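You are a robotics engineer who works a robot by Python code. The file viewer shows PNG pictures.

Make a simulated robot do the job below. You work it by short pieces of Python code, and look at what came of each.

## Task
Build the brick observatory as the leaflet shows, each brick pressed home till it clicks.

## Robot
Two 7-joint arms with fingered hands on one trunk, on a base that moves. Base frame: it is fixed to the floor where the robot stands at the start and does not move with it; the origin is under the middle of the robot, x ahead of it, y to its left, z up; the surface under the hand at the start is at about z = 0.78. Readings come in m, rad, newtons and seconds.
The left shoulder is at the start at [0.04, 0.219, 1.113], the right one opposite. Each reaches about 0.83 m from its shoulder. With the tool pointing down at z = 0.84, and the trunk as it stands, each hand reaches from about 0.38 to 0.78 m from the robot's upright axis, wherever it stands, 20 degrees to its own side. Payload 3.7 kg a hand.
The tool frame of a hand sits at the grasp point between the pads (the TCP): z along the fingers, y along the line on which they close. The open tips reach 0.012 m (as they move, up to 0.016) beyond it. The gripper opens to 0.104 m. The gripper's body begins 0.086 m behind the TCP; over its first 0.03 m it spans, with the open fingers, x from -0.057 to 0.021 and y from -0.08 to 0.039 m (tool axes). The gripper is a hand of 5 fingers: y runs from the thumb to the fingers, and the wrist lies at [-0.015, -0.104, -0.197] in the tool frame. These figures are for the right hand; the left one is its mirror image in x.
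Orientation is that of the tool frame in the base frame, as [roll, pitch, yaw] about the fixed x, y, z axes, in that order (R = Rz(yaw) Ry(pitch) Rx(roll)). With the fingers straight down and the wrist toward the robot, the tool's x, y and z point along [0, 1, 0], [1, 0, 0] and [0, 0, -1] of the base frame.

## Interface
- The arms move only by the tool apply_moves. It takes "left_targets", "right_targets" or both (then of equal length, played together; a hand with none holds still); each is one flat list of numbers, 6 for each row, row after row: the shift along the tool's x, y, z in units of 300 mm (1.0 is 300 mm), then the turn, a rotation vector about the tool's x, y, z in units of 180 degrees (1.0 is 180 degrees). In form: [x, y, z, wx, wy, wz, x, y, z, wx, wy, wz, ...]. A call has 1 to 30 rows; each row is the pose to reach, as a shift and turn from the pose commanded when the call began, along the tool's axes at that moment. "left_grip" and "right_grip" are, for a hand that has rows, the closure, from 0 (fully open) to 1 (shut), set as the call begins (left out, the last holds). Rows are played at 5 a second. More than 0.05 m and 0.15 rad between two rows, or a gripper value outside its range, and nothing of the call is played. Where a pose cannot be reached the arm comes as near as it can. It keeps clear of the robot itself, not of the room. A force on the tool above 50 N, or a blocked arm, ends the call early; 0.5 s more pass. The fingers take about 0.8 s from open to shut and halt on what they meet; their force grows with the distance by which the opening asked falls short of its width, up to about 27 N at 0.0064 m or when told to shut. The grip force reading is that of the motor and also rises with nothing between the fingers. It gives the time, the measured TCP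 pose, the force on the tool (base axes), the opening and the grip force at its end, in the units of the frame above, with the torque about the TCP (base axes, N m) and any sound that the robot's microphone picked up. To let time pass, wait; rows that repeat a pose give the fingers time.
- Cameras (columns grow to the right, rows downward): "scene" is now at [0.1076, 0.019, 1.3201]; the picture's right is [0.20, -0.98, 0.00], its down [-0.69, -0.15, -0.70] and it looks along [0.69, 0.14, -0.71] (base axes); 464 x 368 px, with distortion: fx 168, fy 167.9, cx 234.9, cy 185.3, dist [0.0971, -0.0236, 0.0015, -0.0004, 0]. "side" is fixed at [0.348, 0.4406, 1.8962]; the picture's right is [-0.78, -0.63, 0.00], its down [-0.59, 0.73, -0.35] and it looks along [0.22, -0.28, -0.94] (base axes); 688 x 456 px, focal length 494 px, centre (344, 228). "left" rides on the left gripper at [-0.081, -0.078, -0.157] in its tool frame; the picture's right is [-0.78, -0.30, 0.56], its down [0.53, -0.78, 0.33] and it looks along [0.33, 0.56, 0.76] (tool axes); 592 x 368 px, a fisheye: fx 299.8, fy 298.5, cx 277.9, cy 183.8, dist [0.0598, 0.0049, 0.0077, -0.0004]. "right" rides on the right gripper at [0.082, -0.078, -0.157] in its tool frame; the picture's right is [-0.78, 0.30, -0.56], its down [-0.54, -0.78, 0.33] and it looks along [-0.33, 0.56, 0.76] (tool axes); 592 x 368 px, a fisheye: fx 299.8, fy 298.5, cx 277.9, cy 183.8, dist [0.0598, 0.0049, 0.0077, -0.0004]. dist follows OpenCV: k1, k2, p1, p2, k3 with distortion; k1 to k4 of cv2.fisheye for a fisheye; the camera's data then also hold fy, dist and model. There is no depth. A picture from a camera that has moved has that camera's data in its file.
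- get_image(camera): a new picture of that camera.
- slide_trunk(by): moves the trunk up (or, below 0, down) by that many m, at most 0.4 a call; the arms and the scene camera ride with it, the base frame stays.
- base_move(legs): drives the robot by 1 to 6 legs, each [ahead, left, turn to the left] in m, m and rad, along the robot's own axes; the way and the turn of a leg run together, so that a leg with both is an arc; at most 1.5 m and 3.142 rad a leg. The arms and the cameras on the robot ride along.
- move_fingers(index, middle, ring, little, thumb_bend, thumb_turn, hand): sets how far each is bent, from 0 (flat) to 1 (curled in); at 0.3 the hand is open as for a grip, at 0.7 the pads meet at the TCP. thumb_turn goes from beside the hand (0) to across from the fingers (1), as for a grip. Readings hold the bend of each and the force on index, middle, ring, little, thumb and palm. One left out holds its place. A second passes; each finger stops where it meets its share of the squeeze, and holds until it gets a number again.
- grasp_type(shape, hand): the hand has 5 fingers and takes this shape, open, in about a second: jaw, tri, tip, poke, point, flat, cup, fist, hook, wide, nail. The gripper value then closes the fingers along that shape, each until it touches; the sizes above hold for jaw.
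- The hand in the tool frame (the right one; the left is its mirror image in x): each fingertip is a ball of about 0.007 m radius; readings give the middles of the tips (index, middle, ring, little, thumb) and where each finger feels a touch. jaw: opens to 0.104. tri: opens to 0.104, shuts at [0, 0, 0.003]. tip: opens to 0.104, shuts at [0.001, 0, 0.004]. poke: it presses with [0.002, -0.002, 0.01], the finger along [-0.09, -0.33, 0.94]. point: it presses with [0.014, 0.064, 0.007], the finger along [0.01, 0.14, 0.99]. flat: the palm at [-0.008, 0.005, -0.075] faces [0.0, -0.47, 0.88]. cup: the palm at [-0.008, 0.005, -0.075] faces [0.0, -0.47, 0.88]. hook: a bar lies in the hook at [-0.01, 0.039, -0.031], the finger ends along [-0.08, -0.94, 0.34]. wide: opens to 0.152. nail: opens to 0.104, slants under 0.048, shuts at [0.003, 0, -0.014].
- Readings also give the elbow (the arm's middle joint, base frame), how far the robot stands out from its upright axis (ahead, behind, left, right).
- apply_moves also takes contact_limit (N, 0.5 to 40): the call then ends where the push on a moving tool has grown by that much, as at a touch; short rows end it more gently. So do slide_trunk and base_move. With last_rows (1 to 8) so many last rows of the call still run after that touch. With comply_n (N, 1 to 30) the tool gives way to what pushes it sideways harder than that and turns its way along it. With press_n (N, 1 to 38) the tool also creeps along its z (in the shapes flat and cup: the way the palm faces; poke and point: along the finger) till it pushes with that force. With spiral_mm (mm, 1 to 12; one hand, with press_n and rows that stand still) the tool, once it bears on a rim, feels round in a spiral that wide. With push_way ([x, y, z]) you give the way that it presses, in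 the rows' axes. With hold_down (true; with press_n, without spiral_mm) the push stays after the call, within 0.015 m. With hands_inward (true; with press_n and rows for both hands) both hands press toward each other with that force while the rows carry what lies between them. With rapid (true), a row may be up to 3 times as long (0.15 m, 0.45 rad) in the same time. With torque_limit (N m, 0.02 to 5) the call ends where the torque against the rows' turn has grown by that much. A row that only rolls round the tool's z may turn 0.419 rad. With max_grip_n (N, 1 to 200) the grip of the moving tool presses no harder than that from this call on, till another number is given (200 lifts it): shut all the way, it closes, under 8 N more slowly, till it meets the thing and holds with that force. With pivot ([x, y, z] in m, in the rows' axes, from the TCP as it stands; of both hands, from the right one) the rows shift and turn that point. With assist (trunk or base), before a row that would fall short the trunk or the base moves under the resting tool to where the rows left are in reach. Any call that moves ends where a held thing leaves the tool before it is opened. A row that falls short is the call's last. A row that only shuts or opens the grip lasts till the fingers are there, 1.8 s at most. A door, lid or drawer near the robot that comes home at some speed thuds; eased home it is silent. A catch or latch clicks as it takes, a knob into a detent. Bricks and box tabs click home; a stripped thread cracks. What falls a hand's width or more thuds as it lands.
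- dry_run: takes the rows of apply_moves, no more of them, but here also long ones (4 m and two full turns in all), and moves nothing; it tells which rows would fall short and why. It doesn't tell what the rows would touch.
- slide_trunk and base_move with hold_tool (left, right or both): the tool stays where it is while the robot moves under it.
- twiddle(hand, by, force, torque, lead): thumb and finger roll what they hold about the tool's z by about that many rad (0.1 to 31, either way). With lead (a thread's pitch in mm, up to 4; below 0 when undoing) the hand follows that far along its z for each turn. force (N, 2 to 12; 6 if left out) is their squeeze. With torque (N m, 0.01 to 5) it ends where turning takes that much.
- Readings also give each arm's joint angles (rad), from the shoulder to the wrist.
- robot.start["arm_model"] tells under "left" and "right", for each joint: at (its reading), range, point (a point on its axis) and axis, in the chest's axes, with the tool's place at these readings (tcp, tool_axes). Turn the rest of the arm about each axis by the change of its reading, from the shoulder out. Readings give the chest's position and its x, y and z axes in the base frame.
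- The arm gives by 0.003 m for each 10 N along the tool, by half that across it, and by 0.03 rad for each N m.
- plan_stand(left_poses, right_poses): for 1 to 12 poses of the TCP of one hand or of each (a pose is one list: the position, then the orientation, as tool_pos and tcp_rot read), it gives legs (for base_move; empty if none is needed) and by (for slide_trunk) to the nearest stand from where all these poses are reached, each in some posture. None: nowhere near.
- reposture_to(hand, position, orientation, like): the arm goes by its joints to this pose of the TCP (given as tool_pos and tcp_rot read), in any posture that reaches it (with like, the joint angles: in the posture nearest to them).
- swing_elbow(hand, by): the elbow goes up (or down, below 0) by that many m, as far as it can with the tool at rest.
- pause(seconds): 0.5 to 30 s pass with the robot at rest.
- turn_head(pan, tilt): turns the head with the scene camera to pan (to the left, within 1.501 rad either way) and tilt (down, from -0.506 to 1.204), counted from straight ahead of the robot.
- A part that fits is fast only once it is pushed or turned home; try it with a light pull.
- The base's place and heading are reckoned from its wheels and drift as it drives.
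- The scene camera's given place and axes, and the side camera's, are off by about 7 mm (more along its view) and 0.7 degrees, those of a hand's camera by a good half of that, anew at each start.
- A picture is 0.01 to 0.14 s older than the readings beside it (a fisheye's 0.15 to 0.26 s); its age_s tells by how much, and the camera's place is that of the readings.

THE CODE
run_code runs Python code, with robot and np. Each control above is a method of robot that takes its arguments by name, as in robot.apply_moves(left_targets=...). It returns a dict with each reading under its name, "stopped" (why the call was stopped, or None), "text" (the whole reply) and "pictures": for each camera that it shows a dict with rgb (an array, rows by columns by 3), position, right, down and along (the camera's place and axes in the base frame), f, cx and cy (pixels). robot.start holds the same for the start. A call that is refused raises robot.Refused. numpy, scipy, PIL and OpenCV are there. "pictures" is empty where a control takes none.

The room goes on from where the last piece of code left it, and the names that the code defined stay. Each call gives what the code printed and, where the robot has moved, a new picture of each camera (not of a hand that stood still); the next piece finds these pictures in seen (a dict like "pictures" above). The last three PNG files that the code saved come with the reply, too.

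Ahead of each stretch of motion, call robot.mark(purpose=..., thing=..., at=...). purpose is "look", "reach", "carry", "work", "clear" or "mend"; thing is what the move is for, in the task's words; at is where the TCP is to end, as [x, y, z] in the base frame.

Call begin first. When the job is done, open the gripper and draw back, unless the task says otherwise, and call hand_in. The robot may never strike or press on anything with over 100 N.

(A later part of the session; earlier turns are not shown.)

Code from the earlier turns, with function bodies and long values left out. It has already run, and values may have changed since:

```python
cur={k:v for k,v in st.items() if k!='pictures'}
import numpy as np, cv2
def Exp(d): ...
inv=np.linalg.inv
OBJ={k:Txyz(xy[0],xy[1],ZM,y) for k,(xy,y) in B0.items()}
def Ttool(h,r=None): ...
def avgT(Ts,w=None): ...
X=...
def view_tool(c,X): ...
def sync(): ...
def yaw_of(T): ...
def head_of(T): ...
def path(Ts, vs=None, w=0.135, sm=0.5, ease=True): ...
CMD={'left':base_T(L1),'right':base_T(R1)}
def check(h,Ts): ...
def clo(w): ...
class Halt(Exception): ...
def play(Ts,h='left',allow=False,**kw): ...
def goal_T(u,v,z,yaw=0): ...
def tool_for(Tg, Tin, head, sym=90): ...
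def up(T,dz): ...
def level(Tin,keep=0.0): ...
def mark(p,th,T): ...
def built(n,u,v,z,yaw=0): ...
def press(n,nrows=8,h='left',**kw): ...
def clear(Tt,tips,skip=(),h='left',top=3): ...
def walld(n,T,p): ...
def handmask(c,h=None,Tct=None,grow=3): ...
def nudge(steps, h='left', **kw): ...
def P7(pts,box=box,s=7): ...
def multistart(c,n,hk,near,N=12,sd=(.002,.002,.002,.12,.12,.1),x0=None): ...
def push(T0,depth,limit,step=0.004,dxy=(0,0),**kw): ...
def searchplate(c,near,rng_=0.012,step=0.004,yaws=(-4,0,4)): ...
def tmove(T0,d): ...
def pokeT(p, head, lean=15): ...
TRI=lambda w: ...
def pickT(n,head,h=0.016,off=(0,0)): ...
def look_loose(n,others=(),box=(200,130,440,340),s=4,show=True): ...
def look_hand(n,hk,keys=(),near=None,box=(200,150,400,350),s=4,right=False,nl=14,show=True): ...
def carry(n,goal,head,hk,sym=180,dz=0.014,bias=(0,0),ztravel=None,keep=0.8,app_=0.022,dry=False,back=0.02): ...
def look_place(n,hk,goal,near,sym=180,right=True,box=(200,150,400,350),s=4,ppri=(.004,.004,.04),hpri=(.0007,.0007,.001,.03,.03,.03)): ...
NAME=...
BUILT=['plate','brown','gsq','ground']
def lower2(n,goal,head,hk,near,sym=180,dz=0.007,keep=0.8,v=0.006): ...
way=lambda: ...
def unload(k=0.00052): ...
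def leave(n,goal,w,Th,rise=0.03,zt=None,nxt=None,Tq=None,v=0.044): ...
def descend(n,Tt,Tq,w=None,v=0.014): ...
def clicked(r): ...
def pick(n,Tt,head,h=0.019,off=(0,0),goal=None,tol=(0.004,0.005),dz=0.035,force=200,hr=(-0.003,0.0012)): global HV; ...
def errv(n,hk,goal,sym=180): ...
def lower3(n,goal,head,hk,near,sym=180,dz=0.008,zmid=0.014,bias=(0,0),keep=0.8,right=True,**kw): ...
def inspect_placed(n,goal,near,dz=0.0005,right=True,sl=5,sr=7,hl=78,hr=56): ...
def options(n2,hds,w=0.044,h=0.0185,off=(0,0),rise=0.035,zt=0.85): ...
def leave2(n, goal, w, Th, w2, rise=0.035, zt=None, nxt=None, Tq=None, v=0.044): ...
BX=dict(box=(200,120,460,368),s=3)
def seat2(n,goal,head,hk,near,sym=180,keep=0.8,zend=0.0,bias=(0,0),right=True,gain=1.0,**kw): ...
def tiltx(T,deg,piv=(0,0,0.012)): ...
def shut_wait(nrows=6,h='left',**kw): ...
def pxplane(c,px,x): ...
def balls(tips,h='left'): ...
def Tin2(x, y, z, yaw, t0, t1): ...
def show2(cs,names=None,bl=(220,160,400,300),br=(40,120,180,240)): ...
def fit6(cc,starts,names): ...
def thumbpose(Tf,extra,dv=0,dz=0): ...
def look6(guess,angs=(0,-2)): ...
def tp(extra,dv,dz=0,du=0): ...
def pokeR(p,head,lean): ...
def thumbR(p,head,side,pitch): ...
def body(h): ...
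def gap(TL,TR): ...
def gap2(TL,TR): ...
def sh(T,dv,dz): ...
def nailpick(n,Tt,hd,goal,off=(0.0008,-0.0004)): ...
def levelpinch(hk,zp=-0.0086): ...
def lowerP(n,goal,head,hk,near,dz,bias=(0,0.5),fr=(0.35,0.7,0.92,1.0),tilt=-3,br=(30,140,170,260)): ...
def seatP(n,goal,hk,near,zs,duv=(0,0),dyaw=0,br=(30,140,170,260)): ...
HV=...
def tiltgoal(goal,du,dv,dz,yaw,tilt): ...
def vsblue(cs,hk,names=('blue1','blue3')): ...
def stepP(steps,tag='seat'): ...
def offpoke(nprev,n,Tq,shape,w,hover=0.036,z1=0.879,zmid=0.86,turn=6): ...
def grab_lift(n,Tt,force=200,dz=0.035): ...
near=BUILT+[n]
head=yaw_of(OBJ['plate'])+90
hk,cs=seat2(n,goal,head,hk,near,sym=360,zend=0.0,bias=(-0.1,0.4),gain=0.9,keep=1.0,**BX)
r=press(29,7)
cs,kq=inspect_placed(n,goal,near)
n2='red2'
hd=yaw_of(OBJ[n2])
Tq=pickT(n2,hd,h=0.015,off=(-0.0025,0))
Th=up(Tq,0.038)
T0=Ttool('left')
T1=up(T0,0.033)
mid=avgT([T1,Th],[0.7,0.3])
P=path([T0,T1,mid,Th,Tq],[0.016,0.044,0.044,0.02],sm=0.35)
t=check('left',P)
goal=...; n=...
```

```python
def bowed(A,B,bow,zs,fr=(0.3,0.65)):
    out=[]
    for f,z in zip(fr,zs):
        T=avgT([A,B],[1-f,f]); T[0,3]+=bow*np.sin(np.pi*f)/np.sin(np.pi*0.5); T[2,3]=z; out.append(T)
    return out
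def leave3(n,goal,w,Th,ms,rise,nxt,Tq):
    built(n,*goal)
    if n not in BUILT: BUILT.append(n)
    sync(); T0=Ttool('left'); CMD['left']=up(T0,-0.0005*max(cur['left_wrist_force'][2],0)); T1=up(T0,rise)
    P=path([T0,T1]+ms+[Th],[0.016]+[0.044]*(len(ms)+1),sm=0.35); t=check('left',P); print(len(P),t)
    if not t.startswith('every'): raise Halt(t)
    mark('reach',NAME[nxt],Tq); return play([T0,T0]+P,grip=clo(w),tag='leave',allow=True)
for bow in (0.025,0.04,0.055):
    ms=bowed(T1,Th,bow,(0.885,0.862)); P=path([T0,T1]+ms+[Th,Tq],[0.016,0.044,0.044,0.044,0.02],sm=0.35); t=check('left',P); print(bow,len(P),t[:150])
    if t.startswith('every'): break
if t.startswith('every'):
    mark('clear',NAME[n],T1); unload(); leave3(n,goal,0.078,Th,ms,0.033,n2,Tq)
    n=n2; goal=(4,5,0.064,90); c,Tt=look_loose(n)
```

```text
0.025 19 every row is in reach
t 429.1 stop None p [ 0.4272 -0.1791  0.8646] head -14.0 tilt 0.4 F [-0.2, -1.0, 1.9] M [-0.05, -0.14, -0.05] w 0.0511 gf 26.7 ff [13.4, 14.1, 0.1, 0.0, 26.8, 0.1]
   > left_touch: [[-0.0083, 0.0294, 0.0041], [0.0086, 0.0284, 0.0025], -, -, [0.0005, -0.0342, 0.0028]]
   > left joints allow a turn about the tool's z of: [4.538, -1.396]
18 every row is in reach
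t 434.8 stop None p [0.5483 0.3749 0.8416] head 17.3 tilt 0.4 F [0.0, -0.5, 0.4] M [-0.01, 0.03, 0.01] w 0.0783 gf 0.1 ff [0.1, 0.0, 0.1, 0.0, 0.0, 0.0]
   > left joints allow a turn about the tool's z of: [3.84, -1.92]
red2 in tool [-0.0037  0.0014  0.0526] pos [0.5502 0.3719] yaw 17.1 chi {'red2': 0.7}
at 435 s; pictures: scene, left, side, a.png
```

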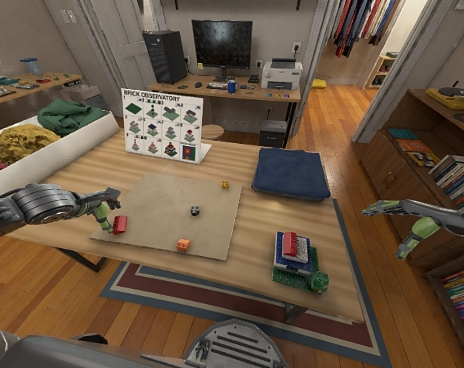

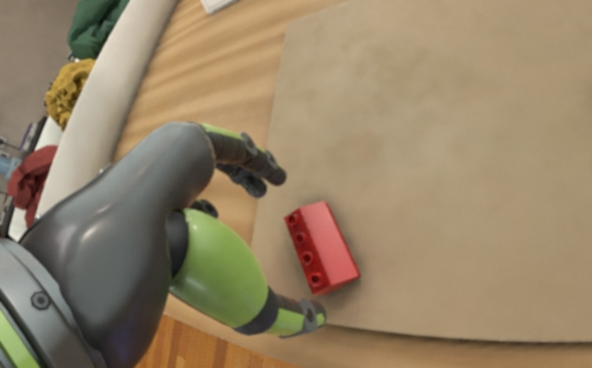

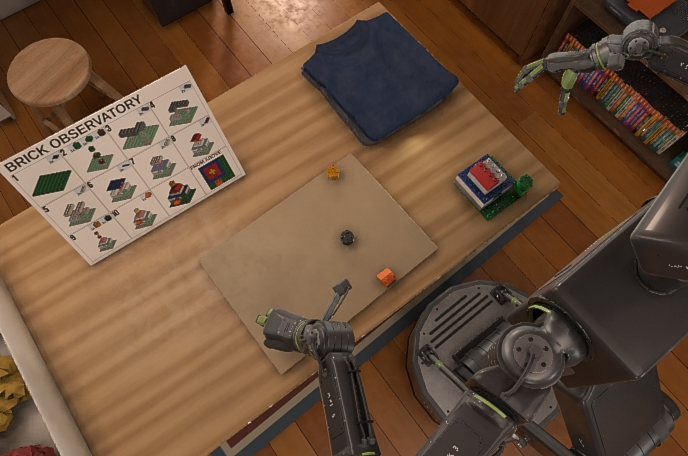

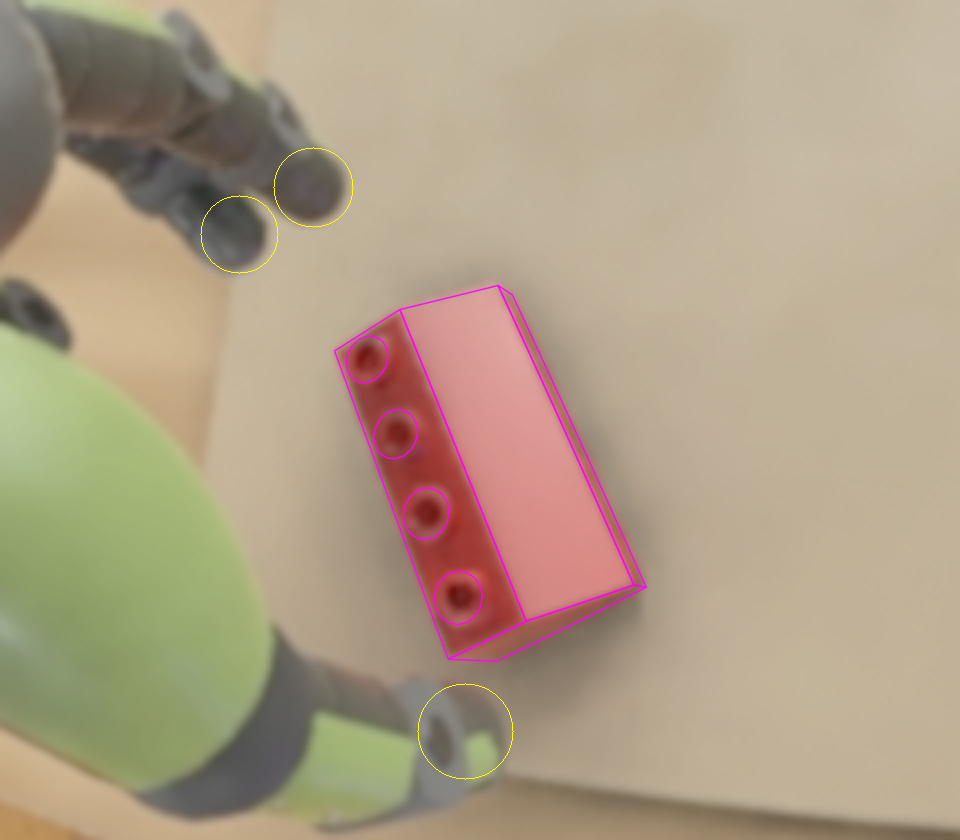

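```python
hd=yaw_of(OBJ[n])
hk=pick(n,Tt,hd,h=0.0145,off=(-0.003,0),goal=goal,tol=(0.0025,0.005),hr=(-0.0035,0.0015))
near=BUILT+[n]; head=yaw_of(OBJ['plate'])+90
home=tool_for(goal_T(*goal),level(Exp(X[hk]),0.8),head,360); print(head_of(home),clear(home,cur['left_fingertips'],skip=(n,),top=3))
```

```text
t 436.3 stop None p [0.5485 0.3751 0.8032] head 17.3 tilt 0.4 F [-0.4, -0.2, -1.2] M [0.0, -0.02, -0.01] w 0.0783 gf 0.0 ff [0.1, 0.0, 0.0, 0.0, 0.0, 0.1]
   > left joints allow a turn about the tool's z of: [0.524, -1.92]
red2 in tool [-0.0009 -0.0007  0.0138] pos [0.5487 0.3738] yaw 17.1 chi {'red2': 0.4}
t 437.8 stop None p [0.5497 0.3752 0.8033] head 17.3 tilt 0.3 F [-0.3, -1.1, 0.9] M [0.0, 0.05, 0.01] w 0.0534 gf 27.3 ff [13.5, 12.1, 0.1, 0.0, 25.6, 0.1]
   > left_mean force: [0.04, -0.03, 0.03]
   > left_touch: [[-0.0076, 0.0317, 0.005], [0.0093, 0.032, 0.0039], -, -, [-0.0001, -0.0323, 0.0028]]
   > right_mean force: [-0.07, -0.18, -0.04]
   > left joints allow a turn about the tool's z of: [0.524, -1.92]
[[-0.0084, 0.0356, 0.0034], [0.0093, 0.0366, 0.003], [-0.0006, -0.0362, 0.0024]] [0.48, 0.48, 0.98, 0.99, 0.52, 1.0]
t 439.0 stop None p [0.5482 0.3755 0.8387] head 17.5 tilt 0.1 F [0.8, -0.6, 0.0] M [-0.01, 0.02, 0.01] w 0.0521 gf 26.6 ff [13.1, 12.9, 0.0, 0.0, 26.1, 0.0]
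   > left_touch: [[-0.0084, 0.0313, 0.0036], [0.0091, 0.0313, 0.0039], -, -, [0.0002, -0.0314, 0.0028]]
   > left joints allow a turn about the tool's z of: [3.84, -1.92]
in hand [ 0.1  0.2 14.9] yaw 90.9 tilt [-0.7 -0.1] sd [0.2 0.3 0.3] chi {'red2': 0.2}
-14.518402960949333 [(0.2, 'red1', [9, 37, 3]), (1.7, 'w4N', [0, -36, 4]), (6.7, 'w4F', [9, 37, 3])]
at 439 s; pictures: scene, left, side, a.png
```

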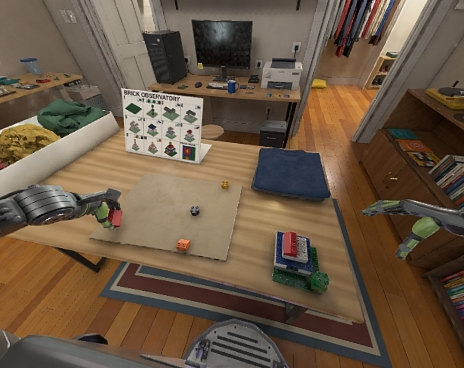

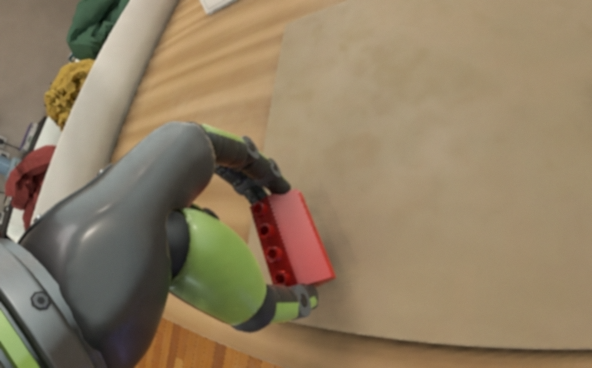

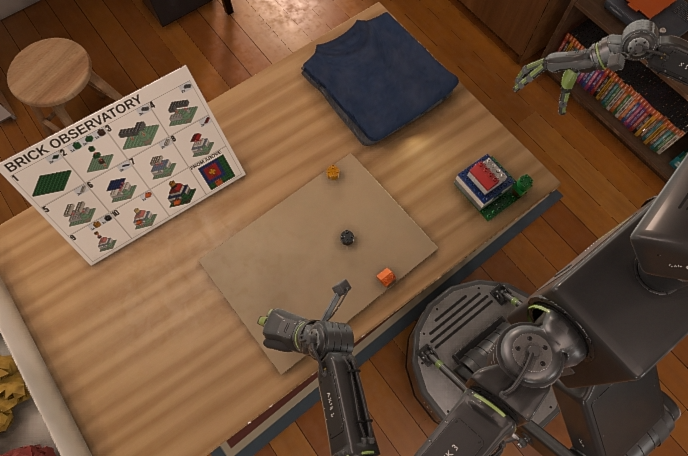

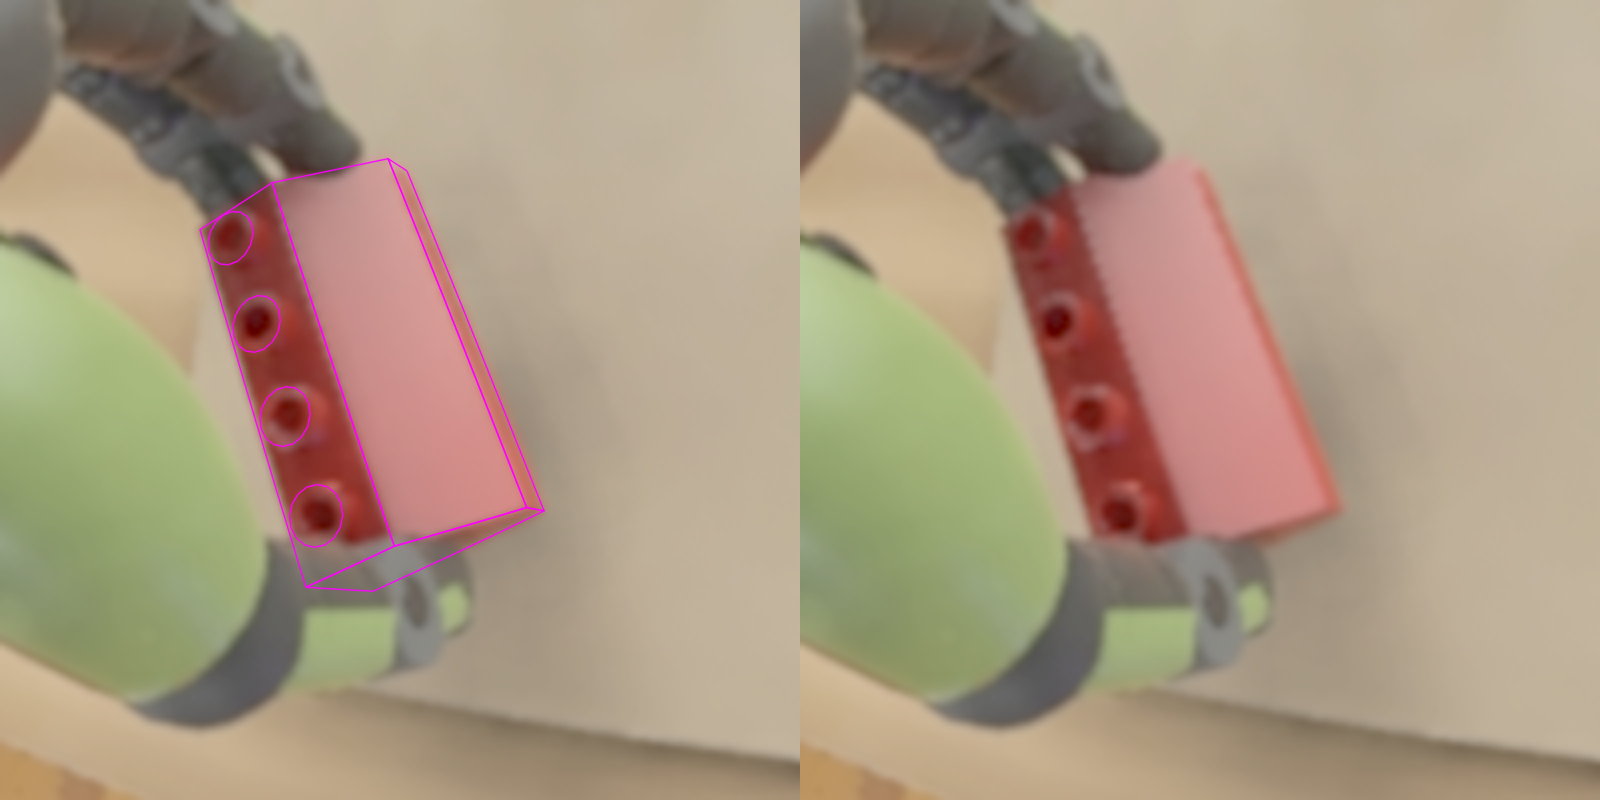

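```python
Tg=goal_T(*goal); Tin=Exp(X[hk]); Tt=view_tool(HV[-1],X); CMD['left']=Tt
Th=up(tool_for(Tg,level(Tin,0.8),head,360),0.027); Th[:3,3]+=OBJ['plate'][:3,:3]@np.r_[1.5,0.3,0]*1e-3
for bow in (0.025,0.04,0.055):
    ms=bowed(Tt,Th,bow,(0.86,0.888),fr=(0.35,0.7)); m3=avgT([Tt,Th],[0.07,0.93]); m3[2,3]=Th[2,3]+0.008; m3[0,3]+=bow*0.2
    P=path([Tt]+ms+[m3,Th],[0.044,0.044,0.044,0.025],sm=0.4); t=check('left',P); print(bow,len(P),t[:150])
    if t.startswith('every'): break
for T in P[-6:]: print(T[:3,3].round(4),end=' ')
if t.startswith('every'):
    mark('carry',NAME[n],up(Th,-0.027)); r=play(P,tag='carry')
    hk,cs=look_place(n,hk,goal,near,sym=360,hpri=(.001,.001,.002,.05,.05,.03),**BX); show2(cs,names=(n,'red1'),bl=(220,170,400,310),br=(30,100,170,220))
```

```text
0.025 17 every row is in reach
[ 0.4588 -0.0881  0.8933] [ 0.4453 -0.1281  0.8971] [ 0.4327 -0.165   0.8995] [ 0.4249 -0.1878  0.8968] [ 0.4202 -0.2013  0.8942] [ 0.4179 -0.208   0.8929] t 443.6 stop None p [ 0.4159 -0.2092  0.8956] head -14.4 tilt 1.1 F [-0.7, 0.4, -0.5] M [-0.01, -0.01, -0.03] w 0.0517 gf 27.0 ff [12.9, 12.0, 0.1, 0.1, 25.0, 0.0]
   > left_touch: [[-0.0078, 0.0324, 0.0046], [0.008, 0.0317, 0.0044], -, -, [0.0001, -0.0314, 0.0026]]
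   > left joints allow a turn about the tool's z of: [3.665, -1.222]
in hand [-0.2  0.4 14.6] yaw 90.7 tilt [-0.5 -0.3] sd [0.3 0.2 0.3] [ 0.4015 -0.2019 -1.8361] | du 0.7 dv -3.9 dz 30.4 mm, yaw 0.1, tilt (0.0 0.6) chi {'greyFL': 0.5, 'w6F': 0.7, 'greyM': 0.6, 'red1': 0.4, 'red2': 0.4, 'gsq': 0.8, 'w4N': 0.3, 'w6N': 1.1, 'blue1': 0.4, 'blue2': 0.4, 'blue3': 0.6, 'ground': 0.6, 'greyR': 0.5, 'plate': 0.9}
at 444 s; pictures: scene, left, side, a.png
```

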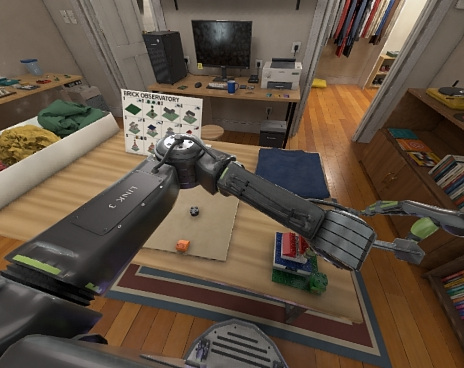

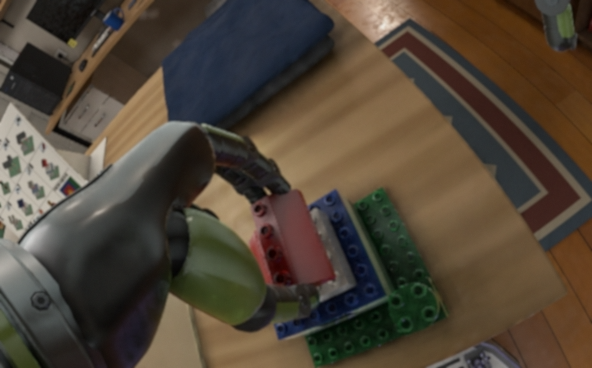

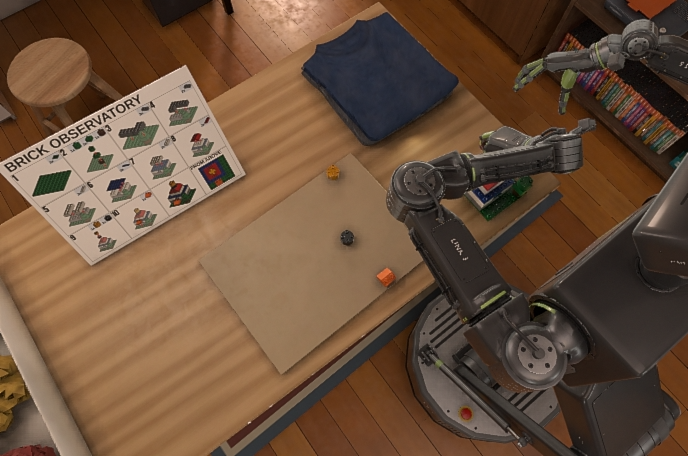

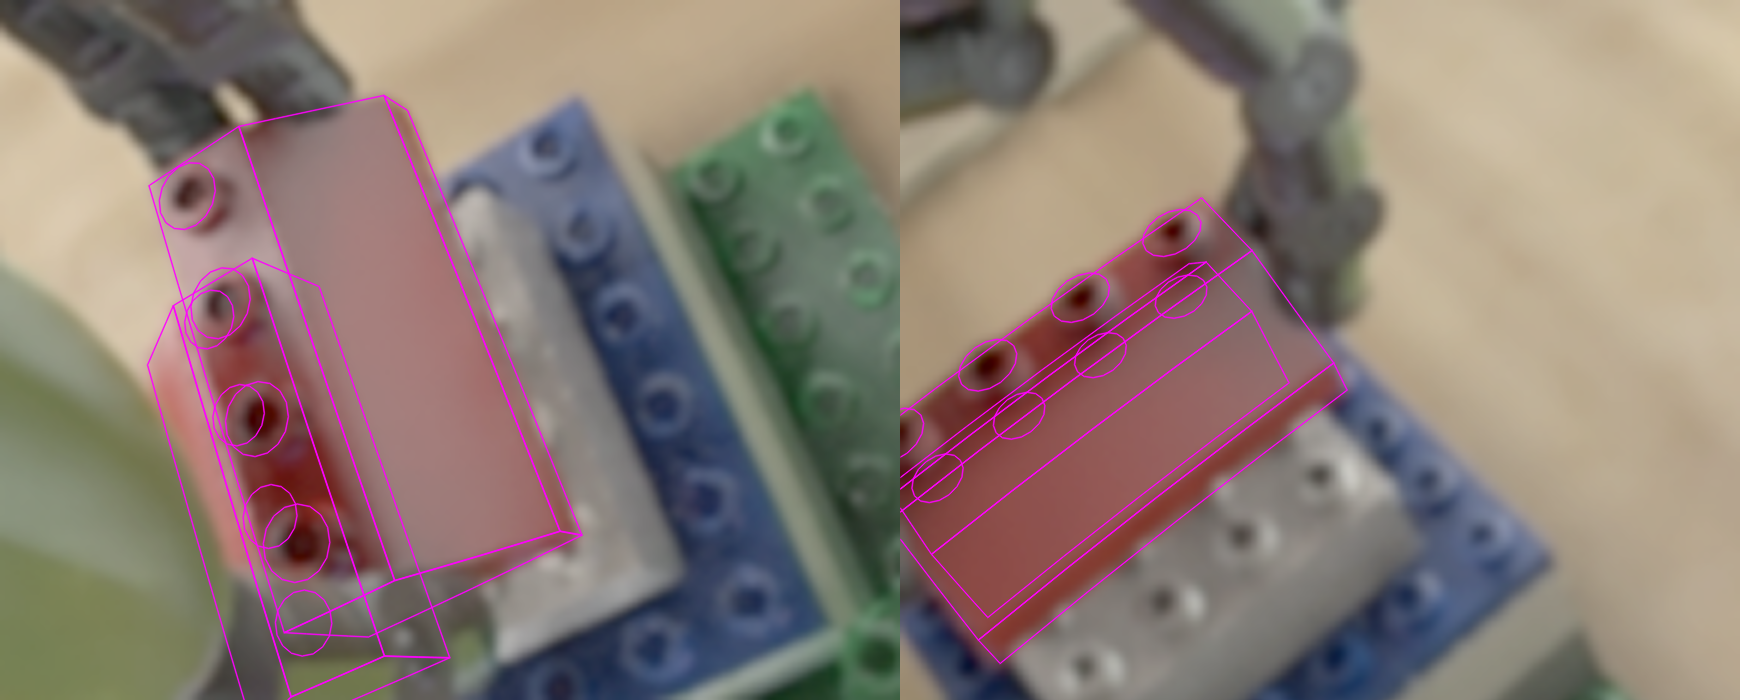

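```python
head=yaw_of(OBJ['plate'])+90
hk,cs=lower3(n,goal,head,hk,near,sym=360,dz=0.008,zmid=0.016,bias=(2.2,0.6),keep=1.0,**BX); print(errv(n,hk,goal,360))
show2(cs,bl=(220,170,400,310),br=(30,100,170,220))
```

```text
t 444.9 stop None p [ 0.4158 -0.2061  0.8724] head -14.9 tilt 0.2 F [-0.4, 0.9, 0.2] M [0.03, 0.02, 0.0] w 0.0517 gf 27.4 ff [13.0, 11.9, 0.0, 0.0, 25.1, 0.1]
   > left_touch: [[-0.0079, 0.0322, 0.0042], [0.0085, 0.0318, 0.0034], -, -, [0.0, -0.0322, 0.0036]]
   > left joints allow a turn about the tool's z of: [3.665, -1.222]
in hand [-0.6  0.4 15.2] yaw 90.6 tilt [-0.6 -0.5] sd [0.2 0.2 0.3] [ 0.4012 -0.2006 -1.8352] | du 0.3 dv -2.2 dz 5.8 mm, yaw -0.2, tilt (-0.4 -0.4) chi {'greyFL': 0.4, 'w6F': 0.7, 'greyM': 0.3, 'red1': 0.6, 'red2': 0.4, 'gsq': 0.7, 'w4N': 0.6, 'w6N': 0.5, 'blue1': 0.7, 'blue2': 1.0, 'blue3': 0.6, 'ground': 0.8, 'greyR': 0.5, 'plate': 0.5}
(array([ 0.348 , -2.185 ,  5.7933]), -0.22343277096140923, array([-0.3945, -0.3686]))
at 445 s; pictures: scene, left, side, a.png
```

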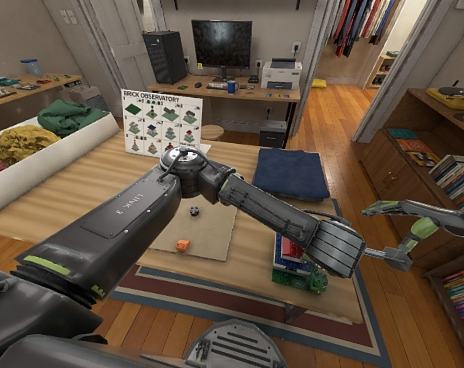

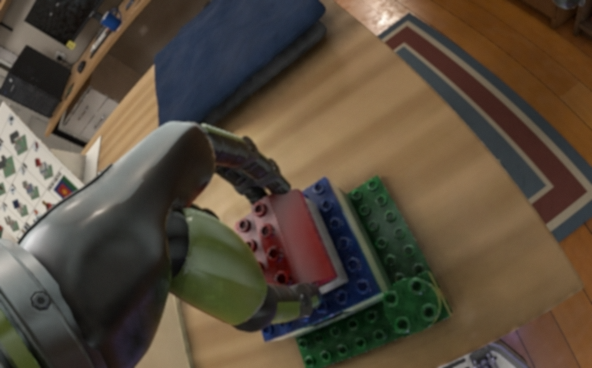

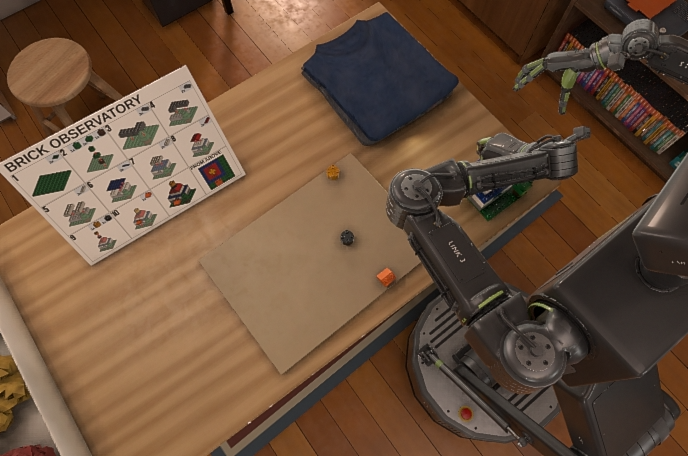

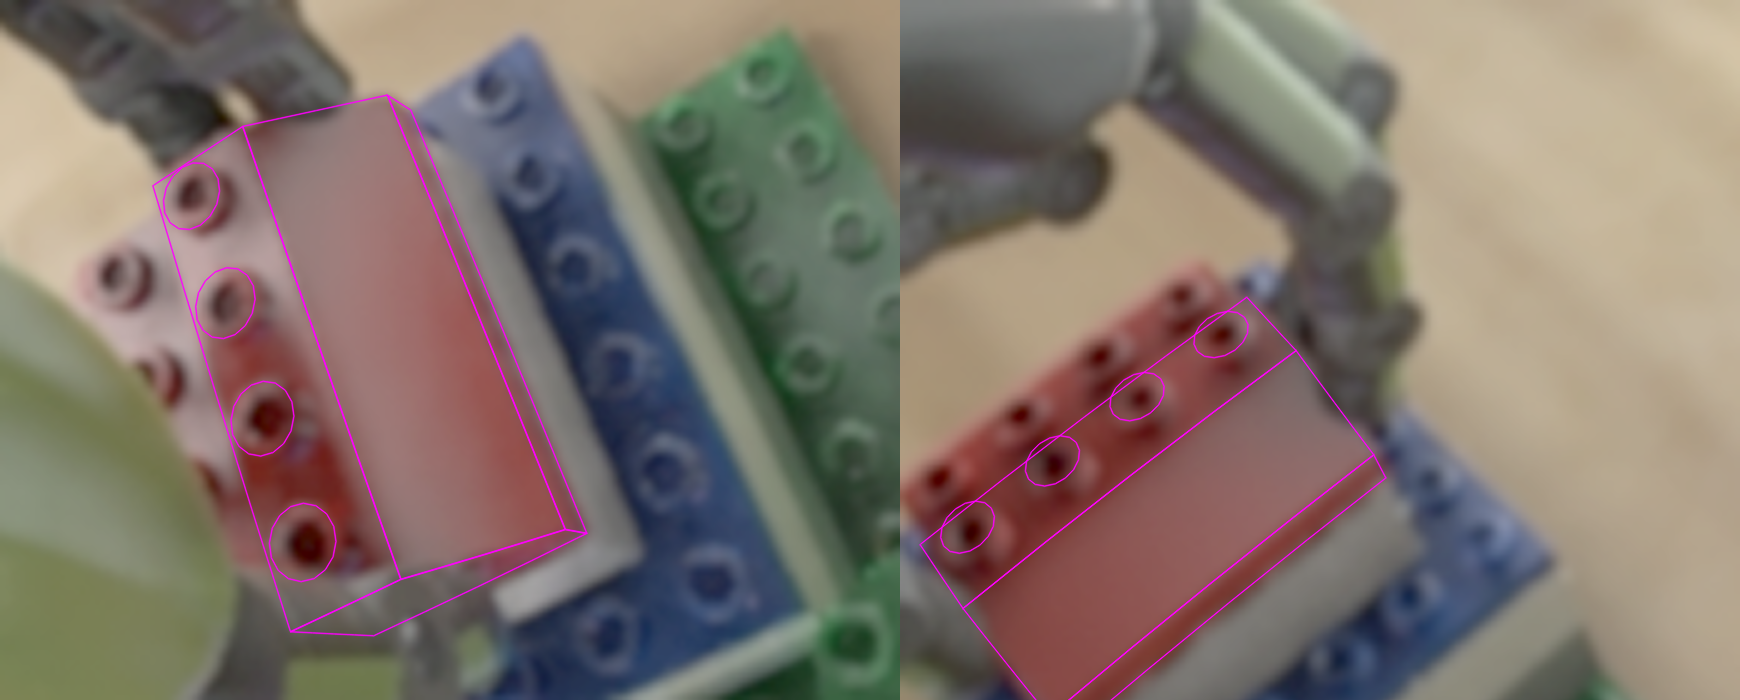

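```python
hk,cs=seat2(n,goal,head,hk,near,sym=360,zend=0.0,bias=(0.1,0.4),gain=1.0,keep=1.0,**BX)
show2(cs,bl=(220,170,400,310),br=(30,100,170,220))
```

```text
t 446.1 stop None p [ 0.4176 -0.2051  0.8702] head -14.3 tilt 0.8 F [-0.6, 1.4, 6.8] M [0.01, 0.01, 0.04] w 0.0516 gf 27.0 ff [12.7, 12.2, 0.1, 0.0, 25.6, 0.1]
   > left_touch: [[-0.0099, 0.0315, 0.0038], [0.0082, 0.0314, 0.0047], -, -, [0.001, -0.0326, 0.0032]]
   > left joints allow a turn about the tool's z of: [3.84, -1.222]
in hand [-0.4  0.4 15.5] yaw 91.0 tilt [-0.6 -0.5] sd [0.4 0.3 0.4] [ 0.4015 -0.201  -1.835 ] | du 1.2 dv 0.0 dz 2.9 mm, yaw -0.1, tilt (-0.2 0.2) chi {'greyFL': 0.4, 'w6F': 0.7, 'greyM': 0.5, 'red1': 0.6, 'red2': 0.4, 'gsq': 0.6, 'w4N': 0.4, 'w6N': 0.8, 'blue1': 0.8, 'blue2': 0.9, 'blue3': 0.4, 'ground': 0.5, 'greyR': 0.5, 'plate': 0.9}
raw dz 3.8
at 446 s; pictures: scene, left, side, a.png
```

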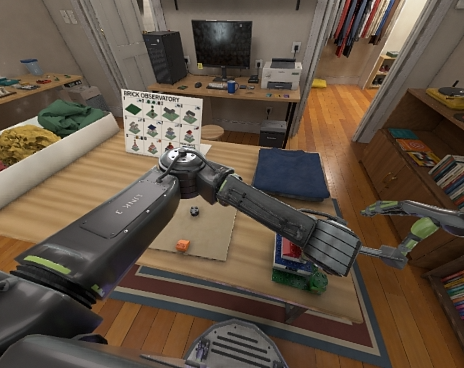

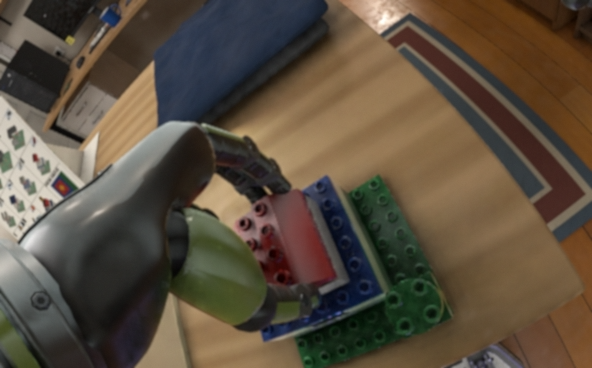

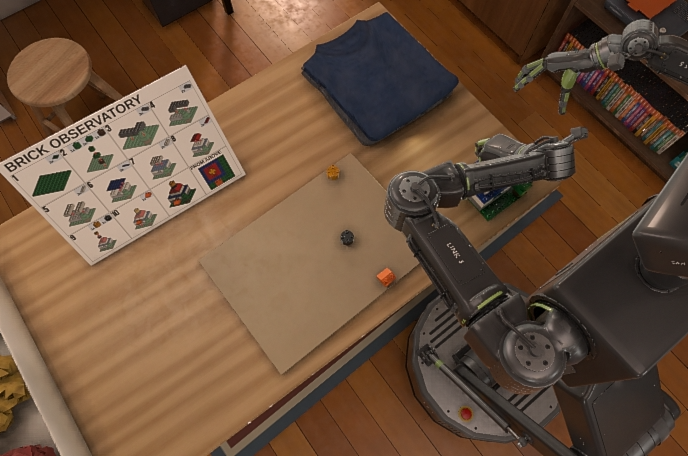

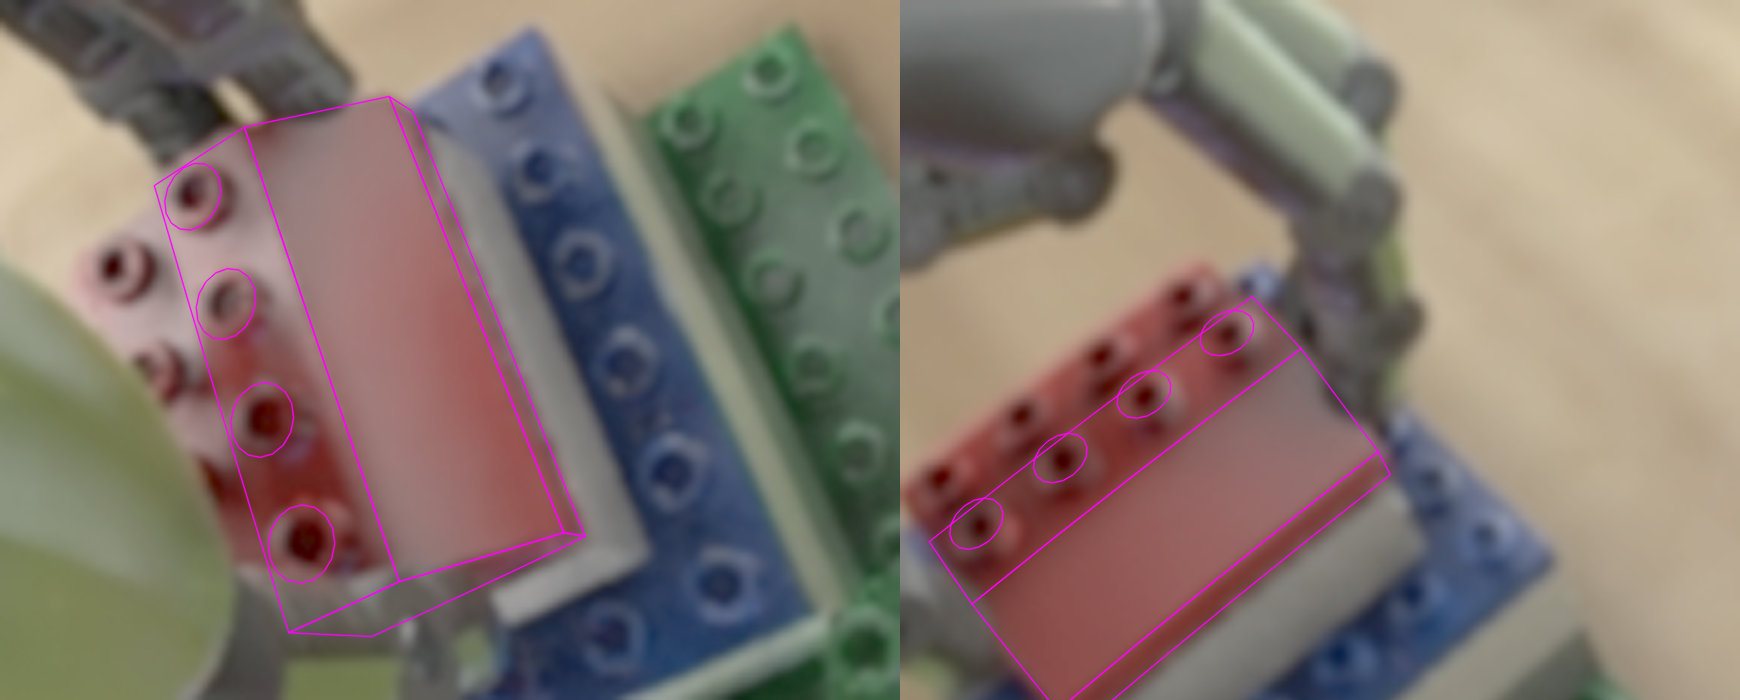

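```python
r=press(29,7); print(clicked(r))
cs,kq=inspect_placed(n,goal,near)
```

```text
t 447.7 stop None p [ 0.4176 -0.2057  0.867 ] head -14.1 tilt 1.3 F [0.0, 3.2, 29.2] M [0.02, -0.01, 0.07] w 0.0518 gf 27.0 ff [13.8, 14.1, 0.0, 0.0, 28.3, 0.0]
   > left_mean force: [0.17, 2.67, 23.51]
   > left_touch: [[-0.0093, 0.032, 0.0043], [0.0085, 0.0321, 0.0029], -, -, [0.0009, -0.0311, 0.0028]]
   > right_mean force: [0.03, -0.14, 0.15]
   > left joints allow a turn about the tool's z of: [3.84, -1.222]
False
red2 du 1.2 dv -0.2 dz 3.3 mm tilt (0.1 -1.0) yaw -1.0 sd [0.5 0.6 0.4 1.  0.8 0.5] [ 0.4019 -0.2017 -1.8352]
at 448 s; pictures: scene, side, b.png
```

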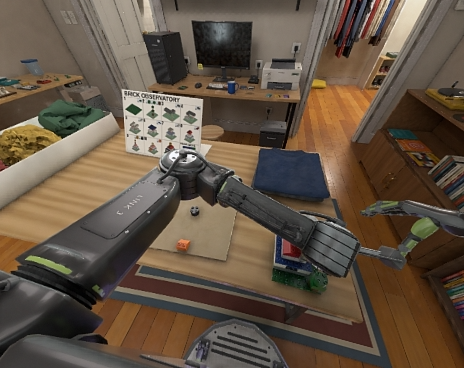

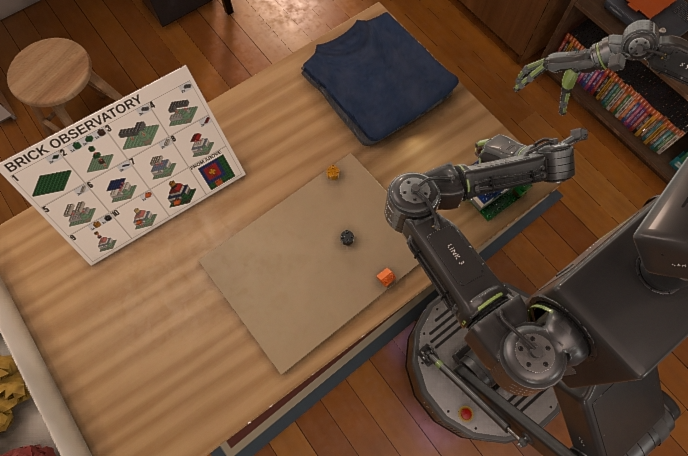

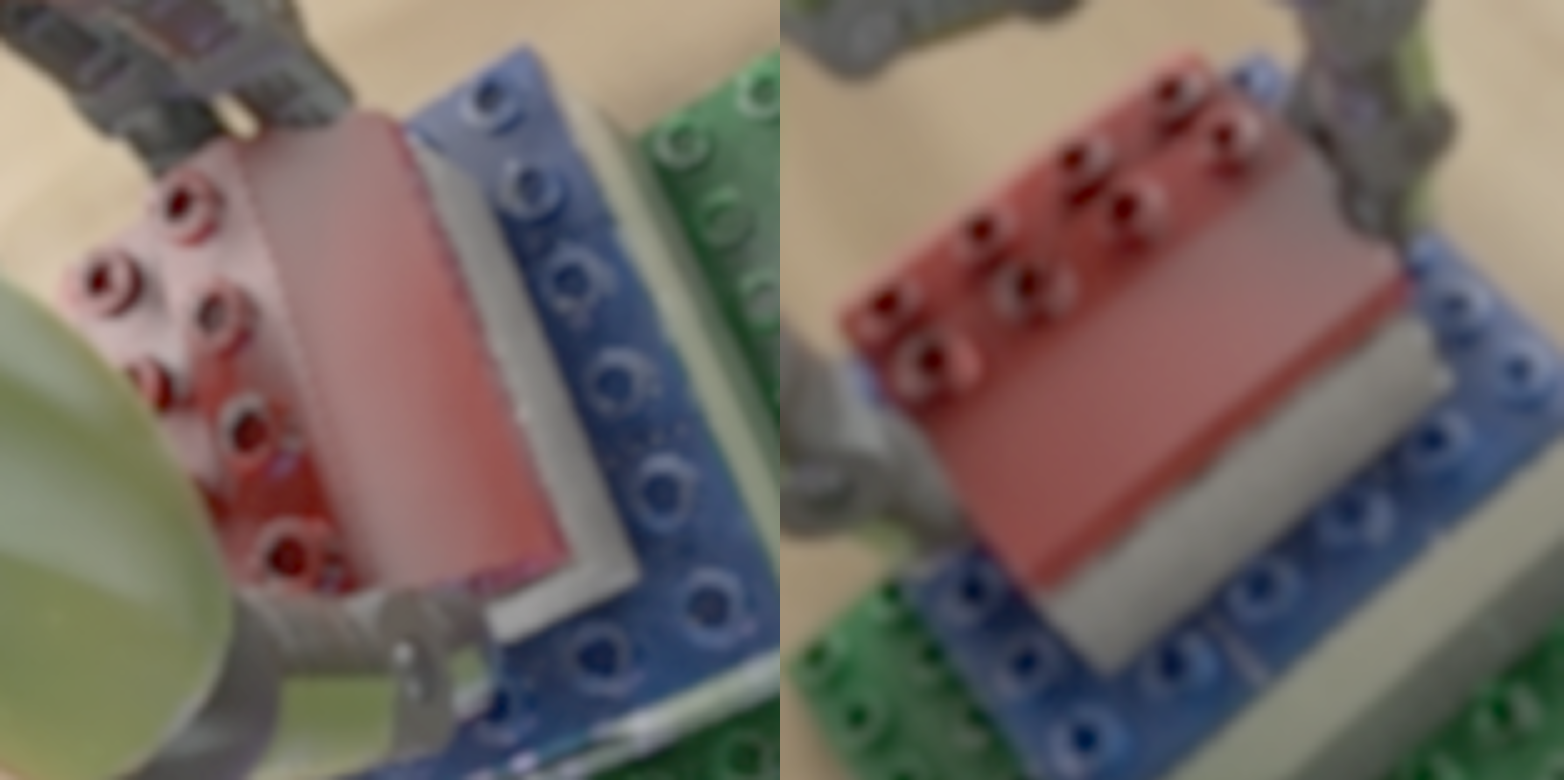

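```python
unload()
r=nudge([(0,-0.5,0,0.2),(0,-1.0,0,0.3),(0,-1.4,0,0.3),(0,-1.4,0,0.3)],press_n=2,push_way=way())
hk,cs=look_place(n,hk,goal,near,sym=360,ppri=(.0015,.0015,.015),hpri=(.001,.001,.003,.03,.03,.03),**BX); show2(cs,bl=(220,170,400,310),br=(30,100,170,220))
print('raw dz %.1f'%(((Ttool('left')@Exp(X[hk]))[2,3]-goal_T(*goal)[2,3])*1e3))
```

```text
t 448.7 stop None p [ 0.4155 -0.2052  0.8705] head -14.8 tilt 0.8 F [0.1, 0.5, 0.5] M [0.0, -0.05, 0.02] w 0.0515 gf 26.3 ff [13.9, 12.8, 0.1, 0.0, 25.8, 0.1]
   > left_touch: [[-0.009, 0.0319, 0.0045], [0.0079, 0.0319, 0.0043], -, -, [0.0013, -0.0326, 0.0027]]
   > left joints allow a turn about the tool's z of: [3.84, -1.222]
t 449.7 stop None p [ 0.4151 -0.205   0.8704] head -14.0 tilt 0.7 F [-0.4, 0.2, 2.7] M [-0.01, -0.06, 0.01] w 0.0515 gf 27.3 ff [13.6, 12.6, 0.0, 0.0, 26.0, 0.0]
   > left_touch: [[-0.0094, 0.0316, 0.0034], [0.008, 0.0324, 0.0043], -, -, [0.0011, -0.0322, 0.0025]]
   > left joints allow a turn about the tool's z of: [3.84, -1.222]
[[-0.0094, 0.0316, 0.0034], [0.008, 0.0324, 0.0043], None, None, [0.0011, -0.0322, 0.0025]]
in hand [ 0.   0.7 15.1] yaw 91.8 tilt [-0.  -0.6] sd [0.3 0.3 0.4] [ 0.4005 -0.2006 -1.8371] | du 0.3 dv -0.2 dz 2.5 mm, yaw -0.6, tilt (-0.2 0.5) chi {'greyFL': 0.4, 'w6F': 0.8, 'greyM': 0.7, 'red1': 0.7, 'red2': 0.6, 'gsq': 0.6, 'w4N': 0.6, 'w6N': 1.0, 'blue1': 0.8, 'blue2': 0.6, 'blue3': 0.7, 'ground': 0.7, 'greyR': 0.5, 'plate': 0.3}
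raw dz 4.3
at 450 s; pictures: scene, side, a.png
```

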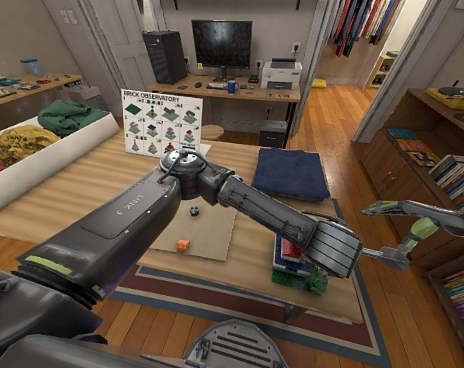

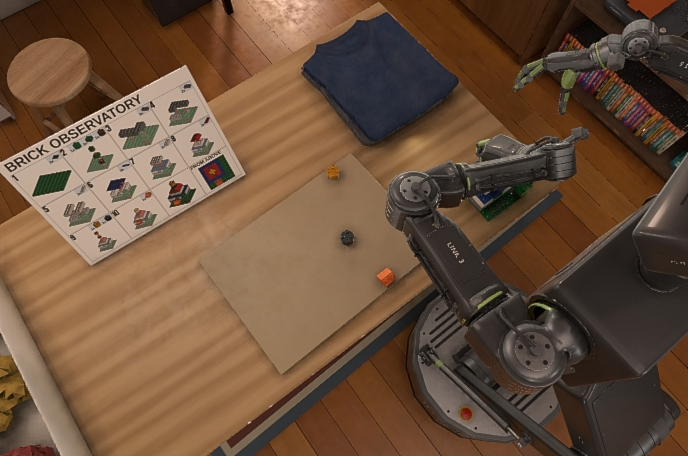

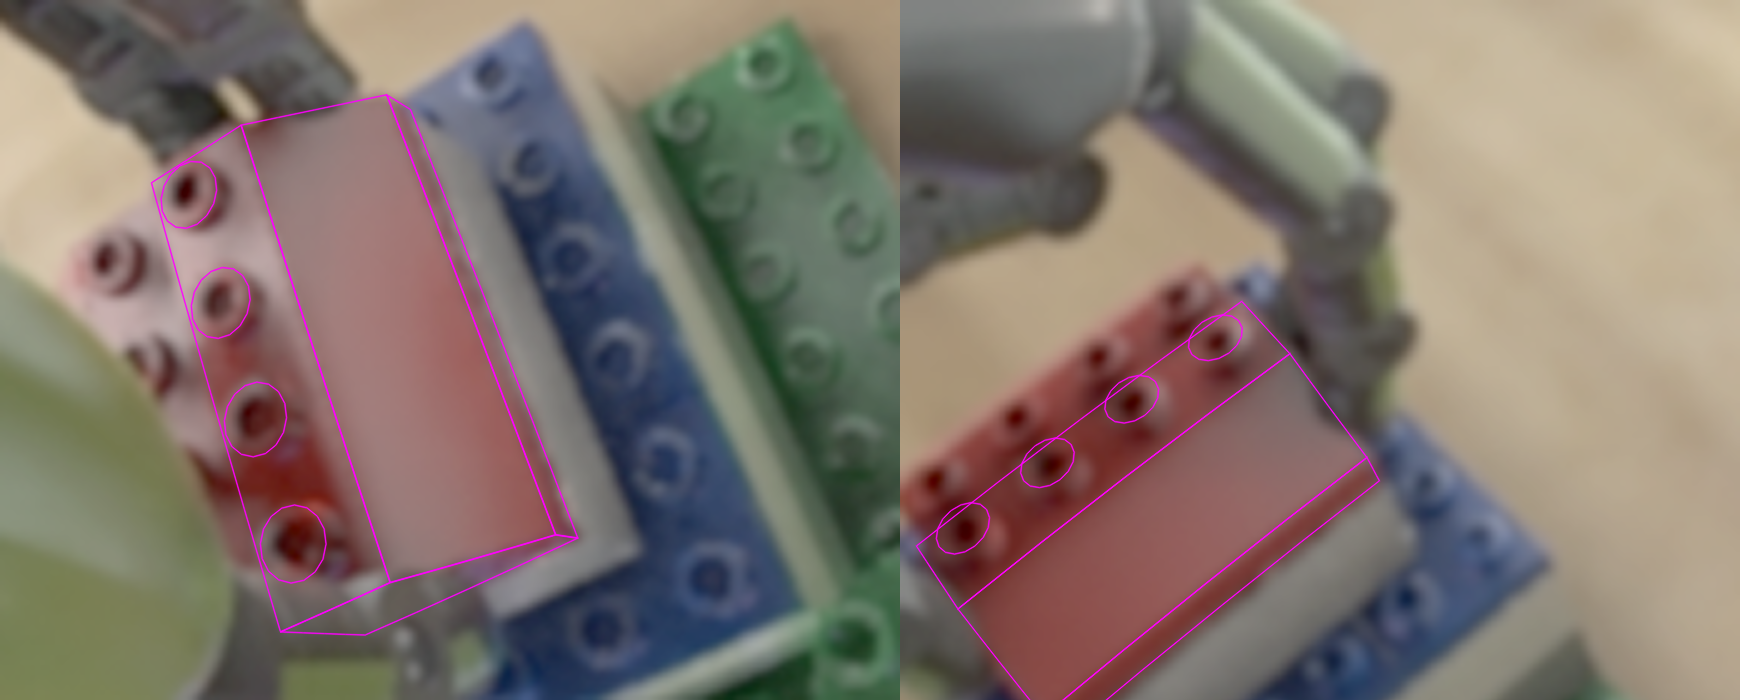

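```python
r=press(29,7); print(clicked(r))
cs,kq=inspect_placed(n,goal,near)
```

```text
t 451.3 stop None p [ 0.4156 -0.2051  0.8664] head -14.0 tilt 0.9 F [0.4, 2.0, 27.8] M [0.05, -0.04, 0.03] w 0.0515 gf 27.3 ff [13.7, 14.5, 0.0, 0.0, 28.0, 0.1]
   > left_mean force: [0.46, 1.79, 22.24]
   > left_touch: [[-0.0092, 0.0307, 0.0041], [0.0084, 0.0318, 0.0027], -, -, [0.0002, -0.0318, 0.0029]]
   > right_mean force: [-0.11, 0.16, 0.17]
   > left joints allow a turn about the tool's z of: [3.84, -1.222]
False
red2 du -0.4 dv -1.0 dz 3.6 mm tilt (-0.3 -0.4) yaw -0.2 sd [0.5 0.5 0.3 0.7 0.6 0.4] [ 0.4006 -0.2008 -1.8351]
at 451 s; pictures: scene, side, b.png
```

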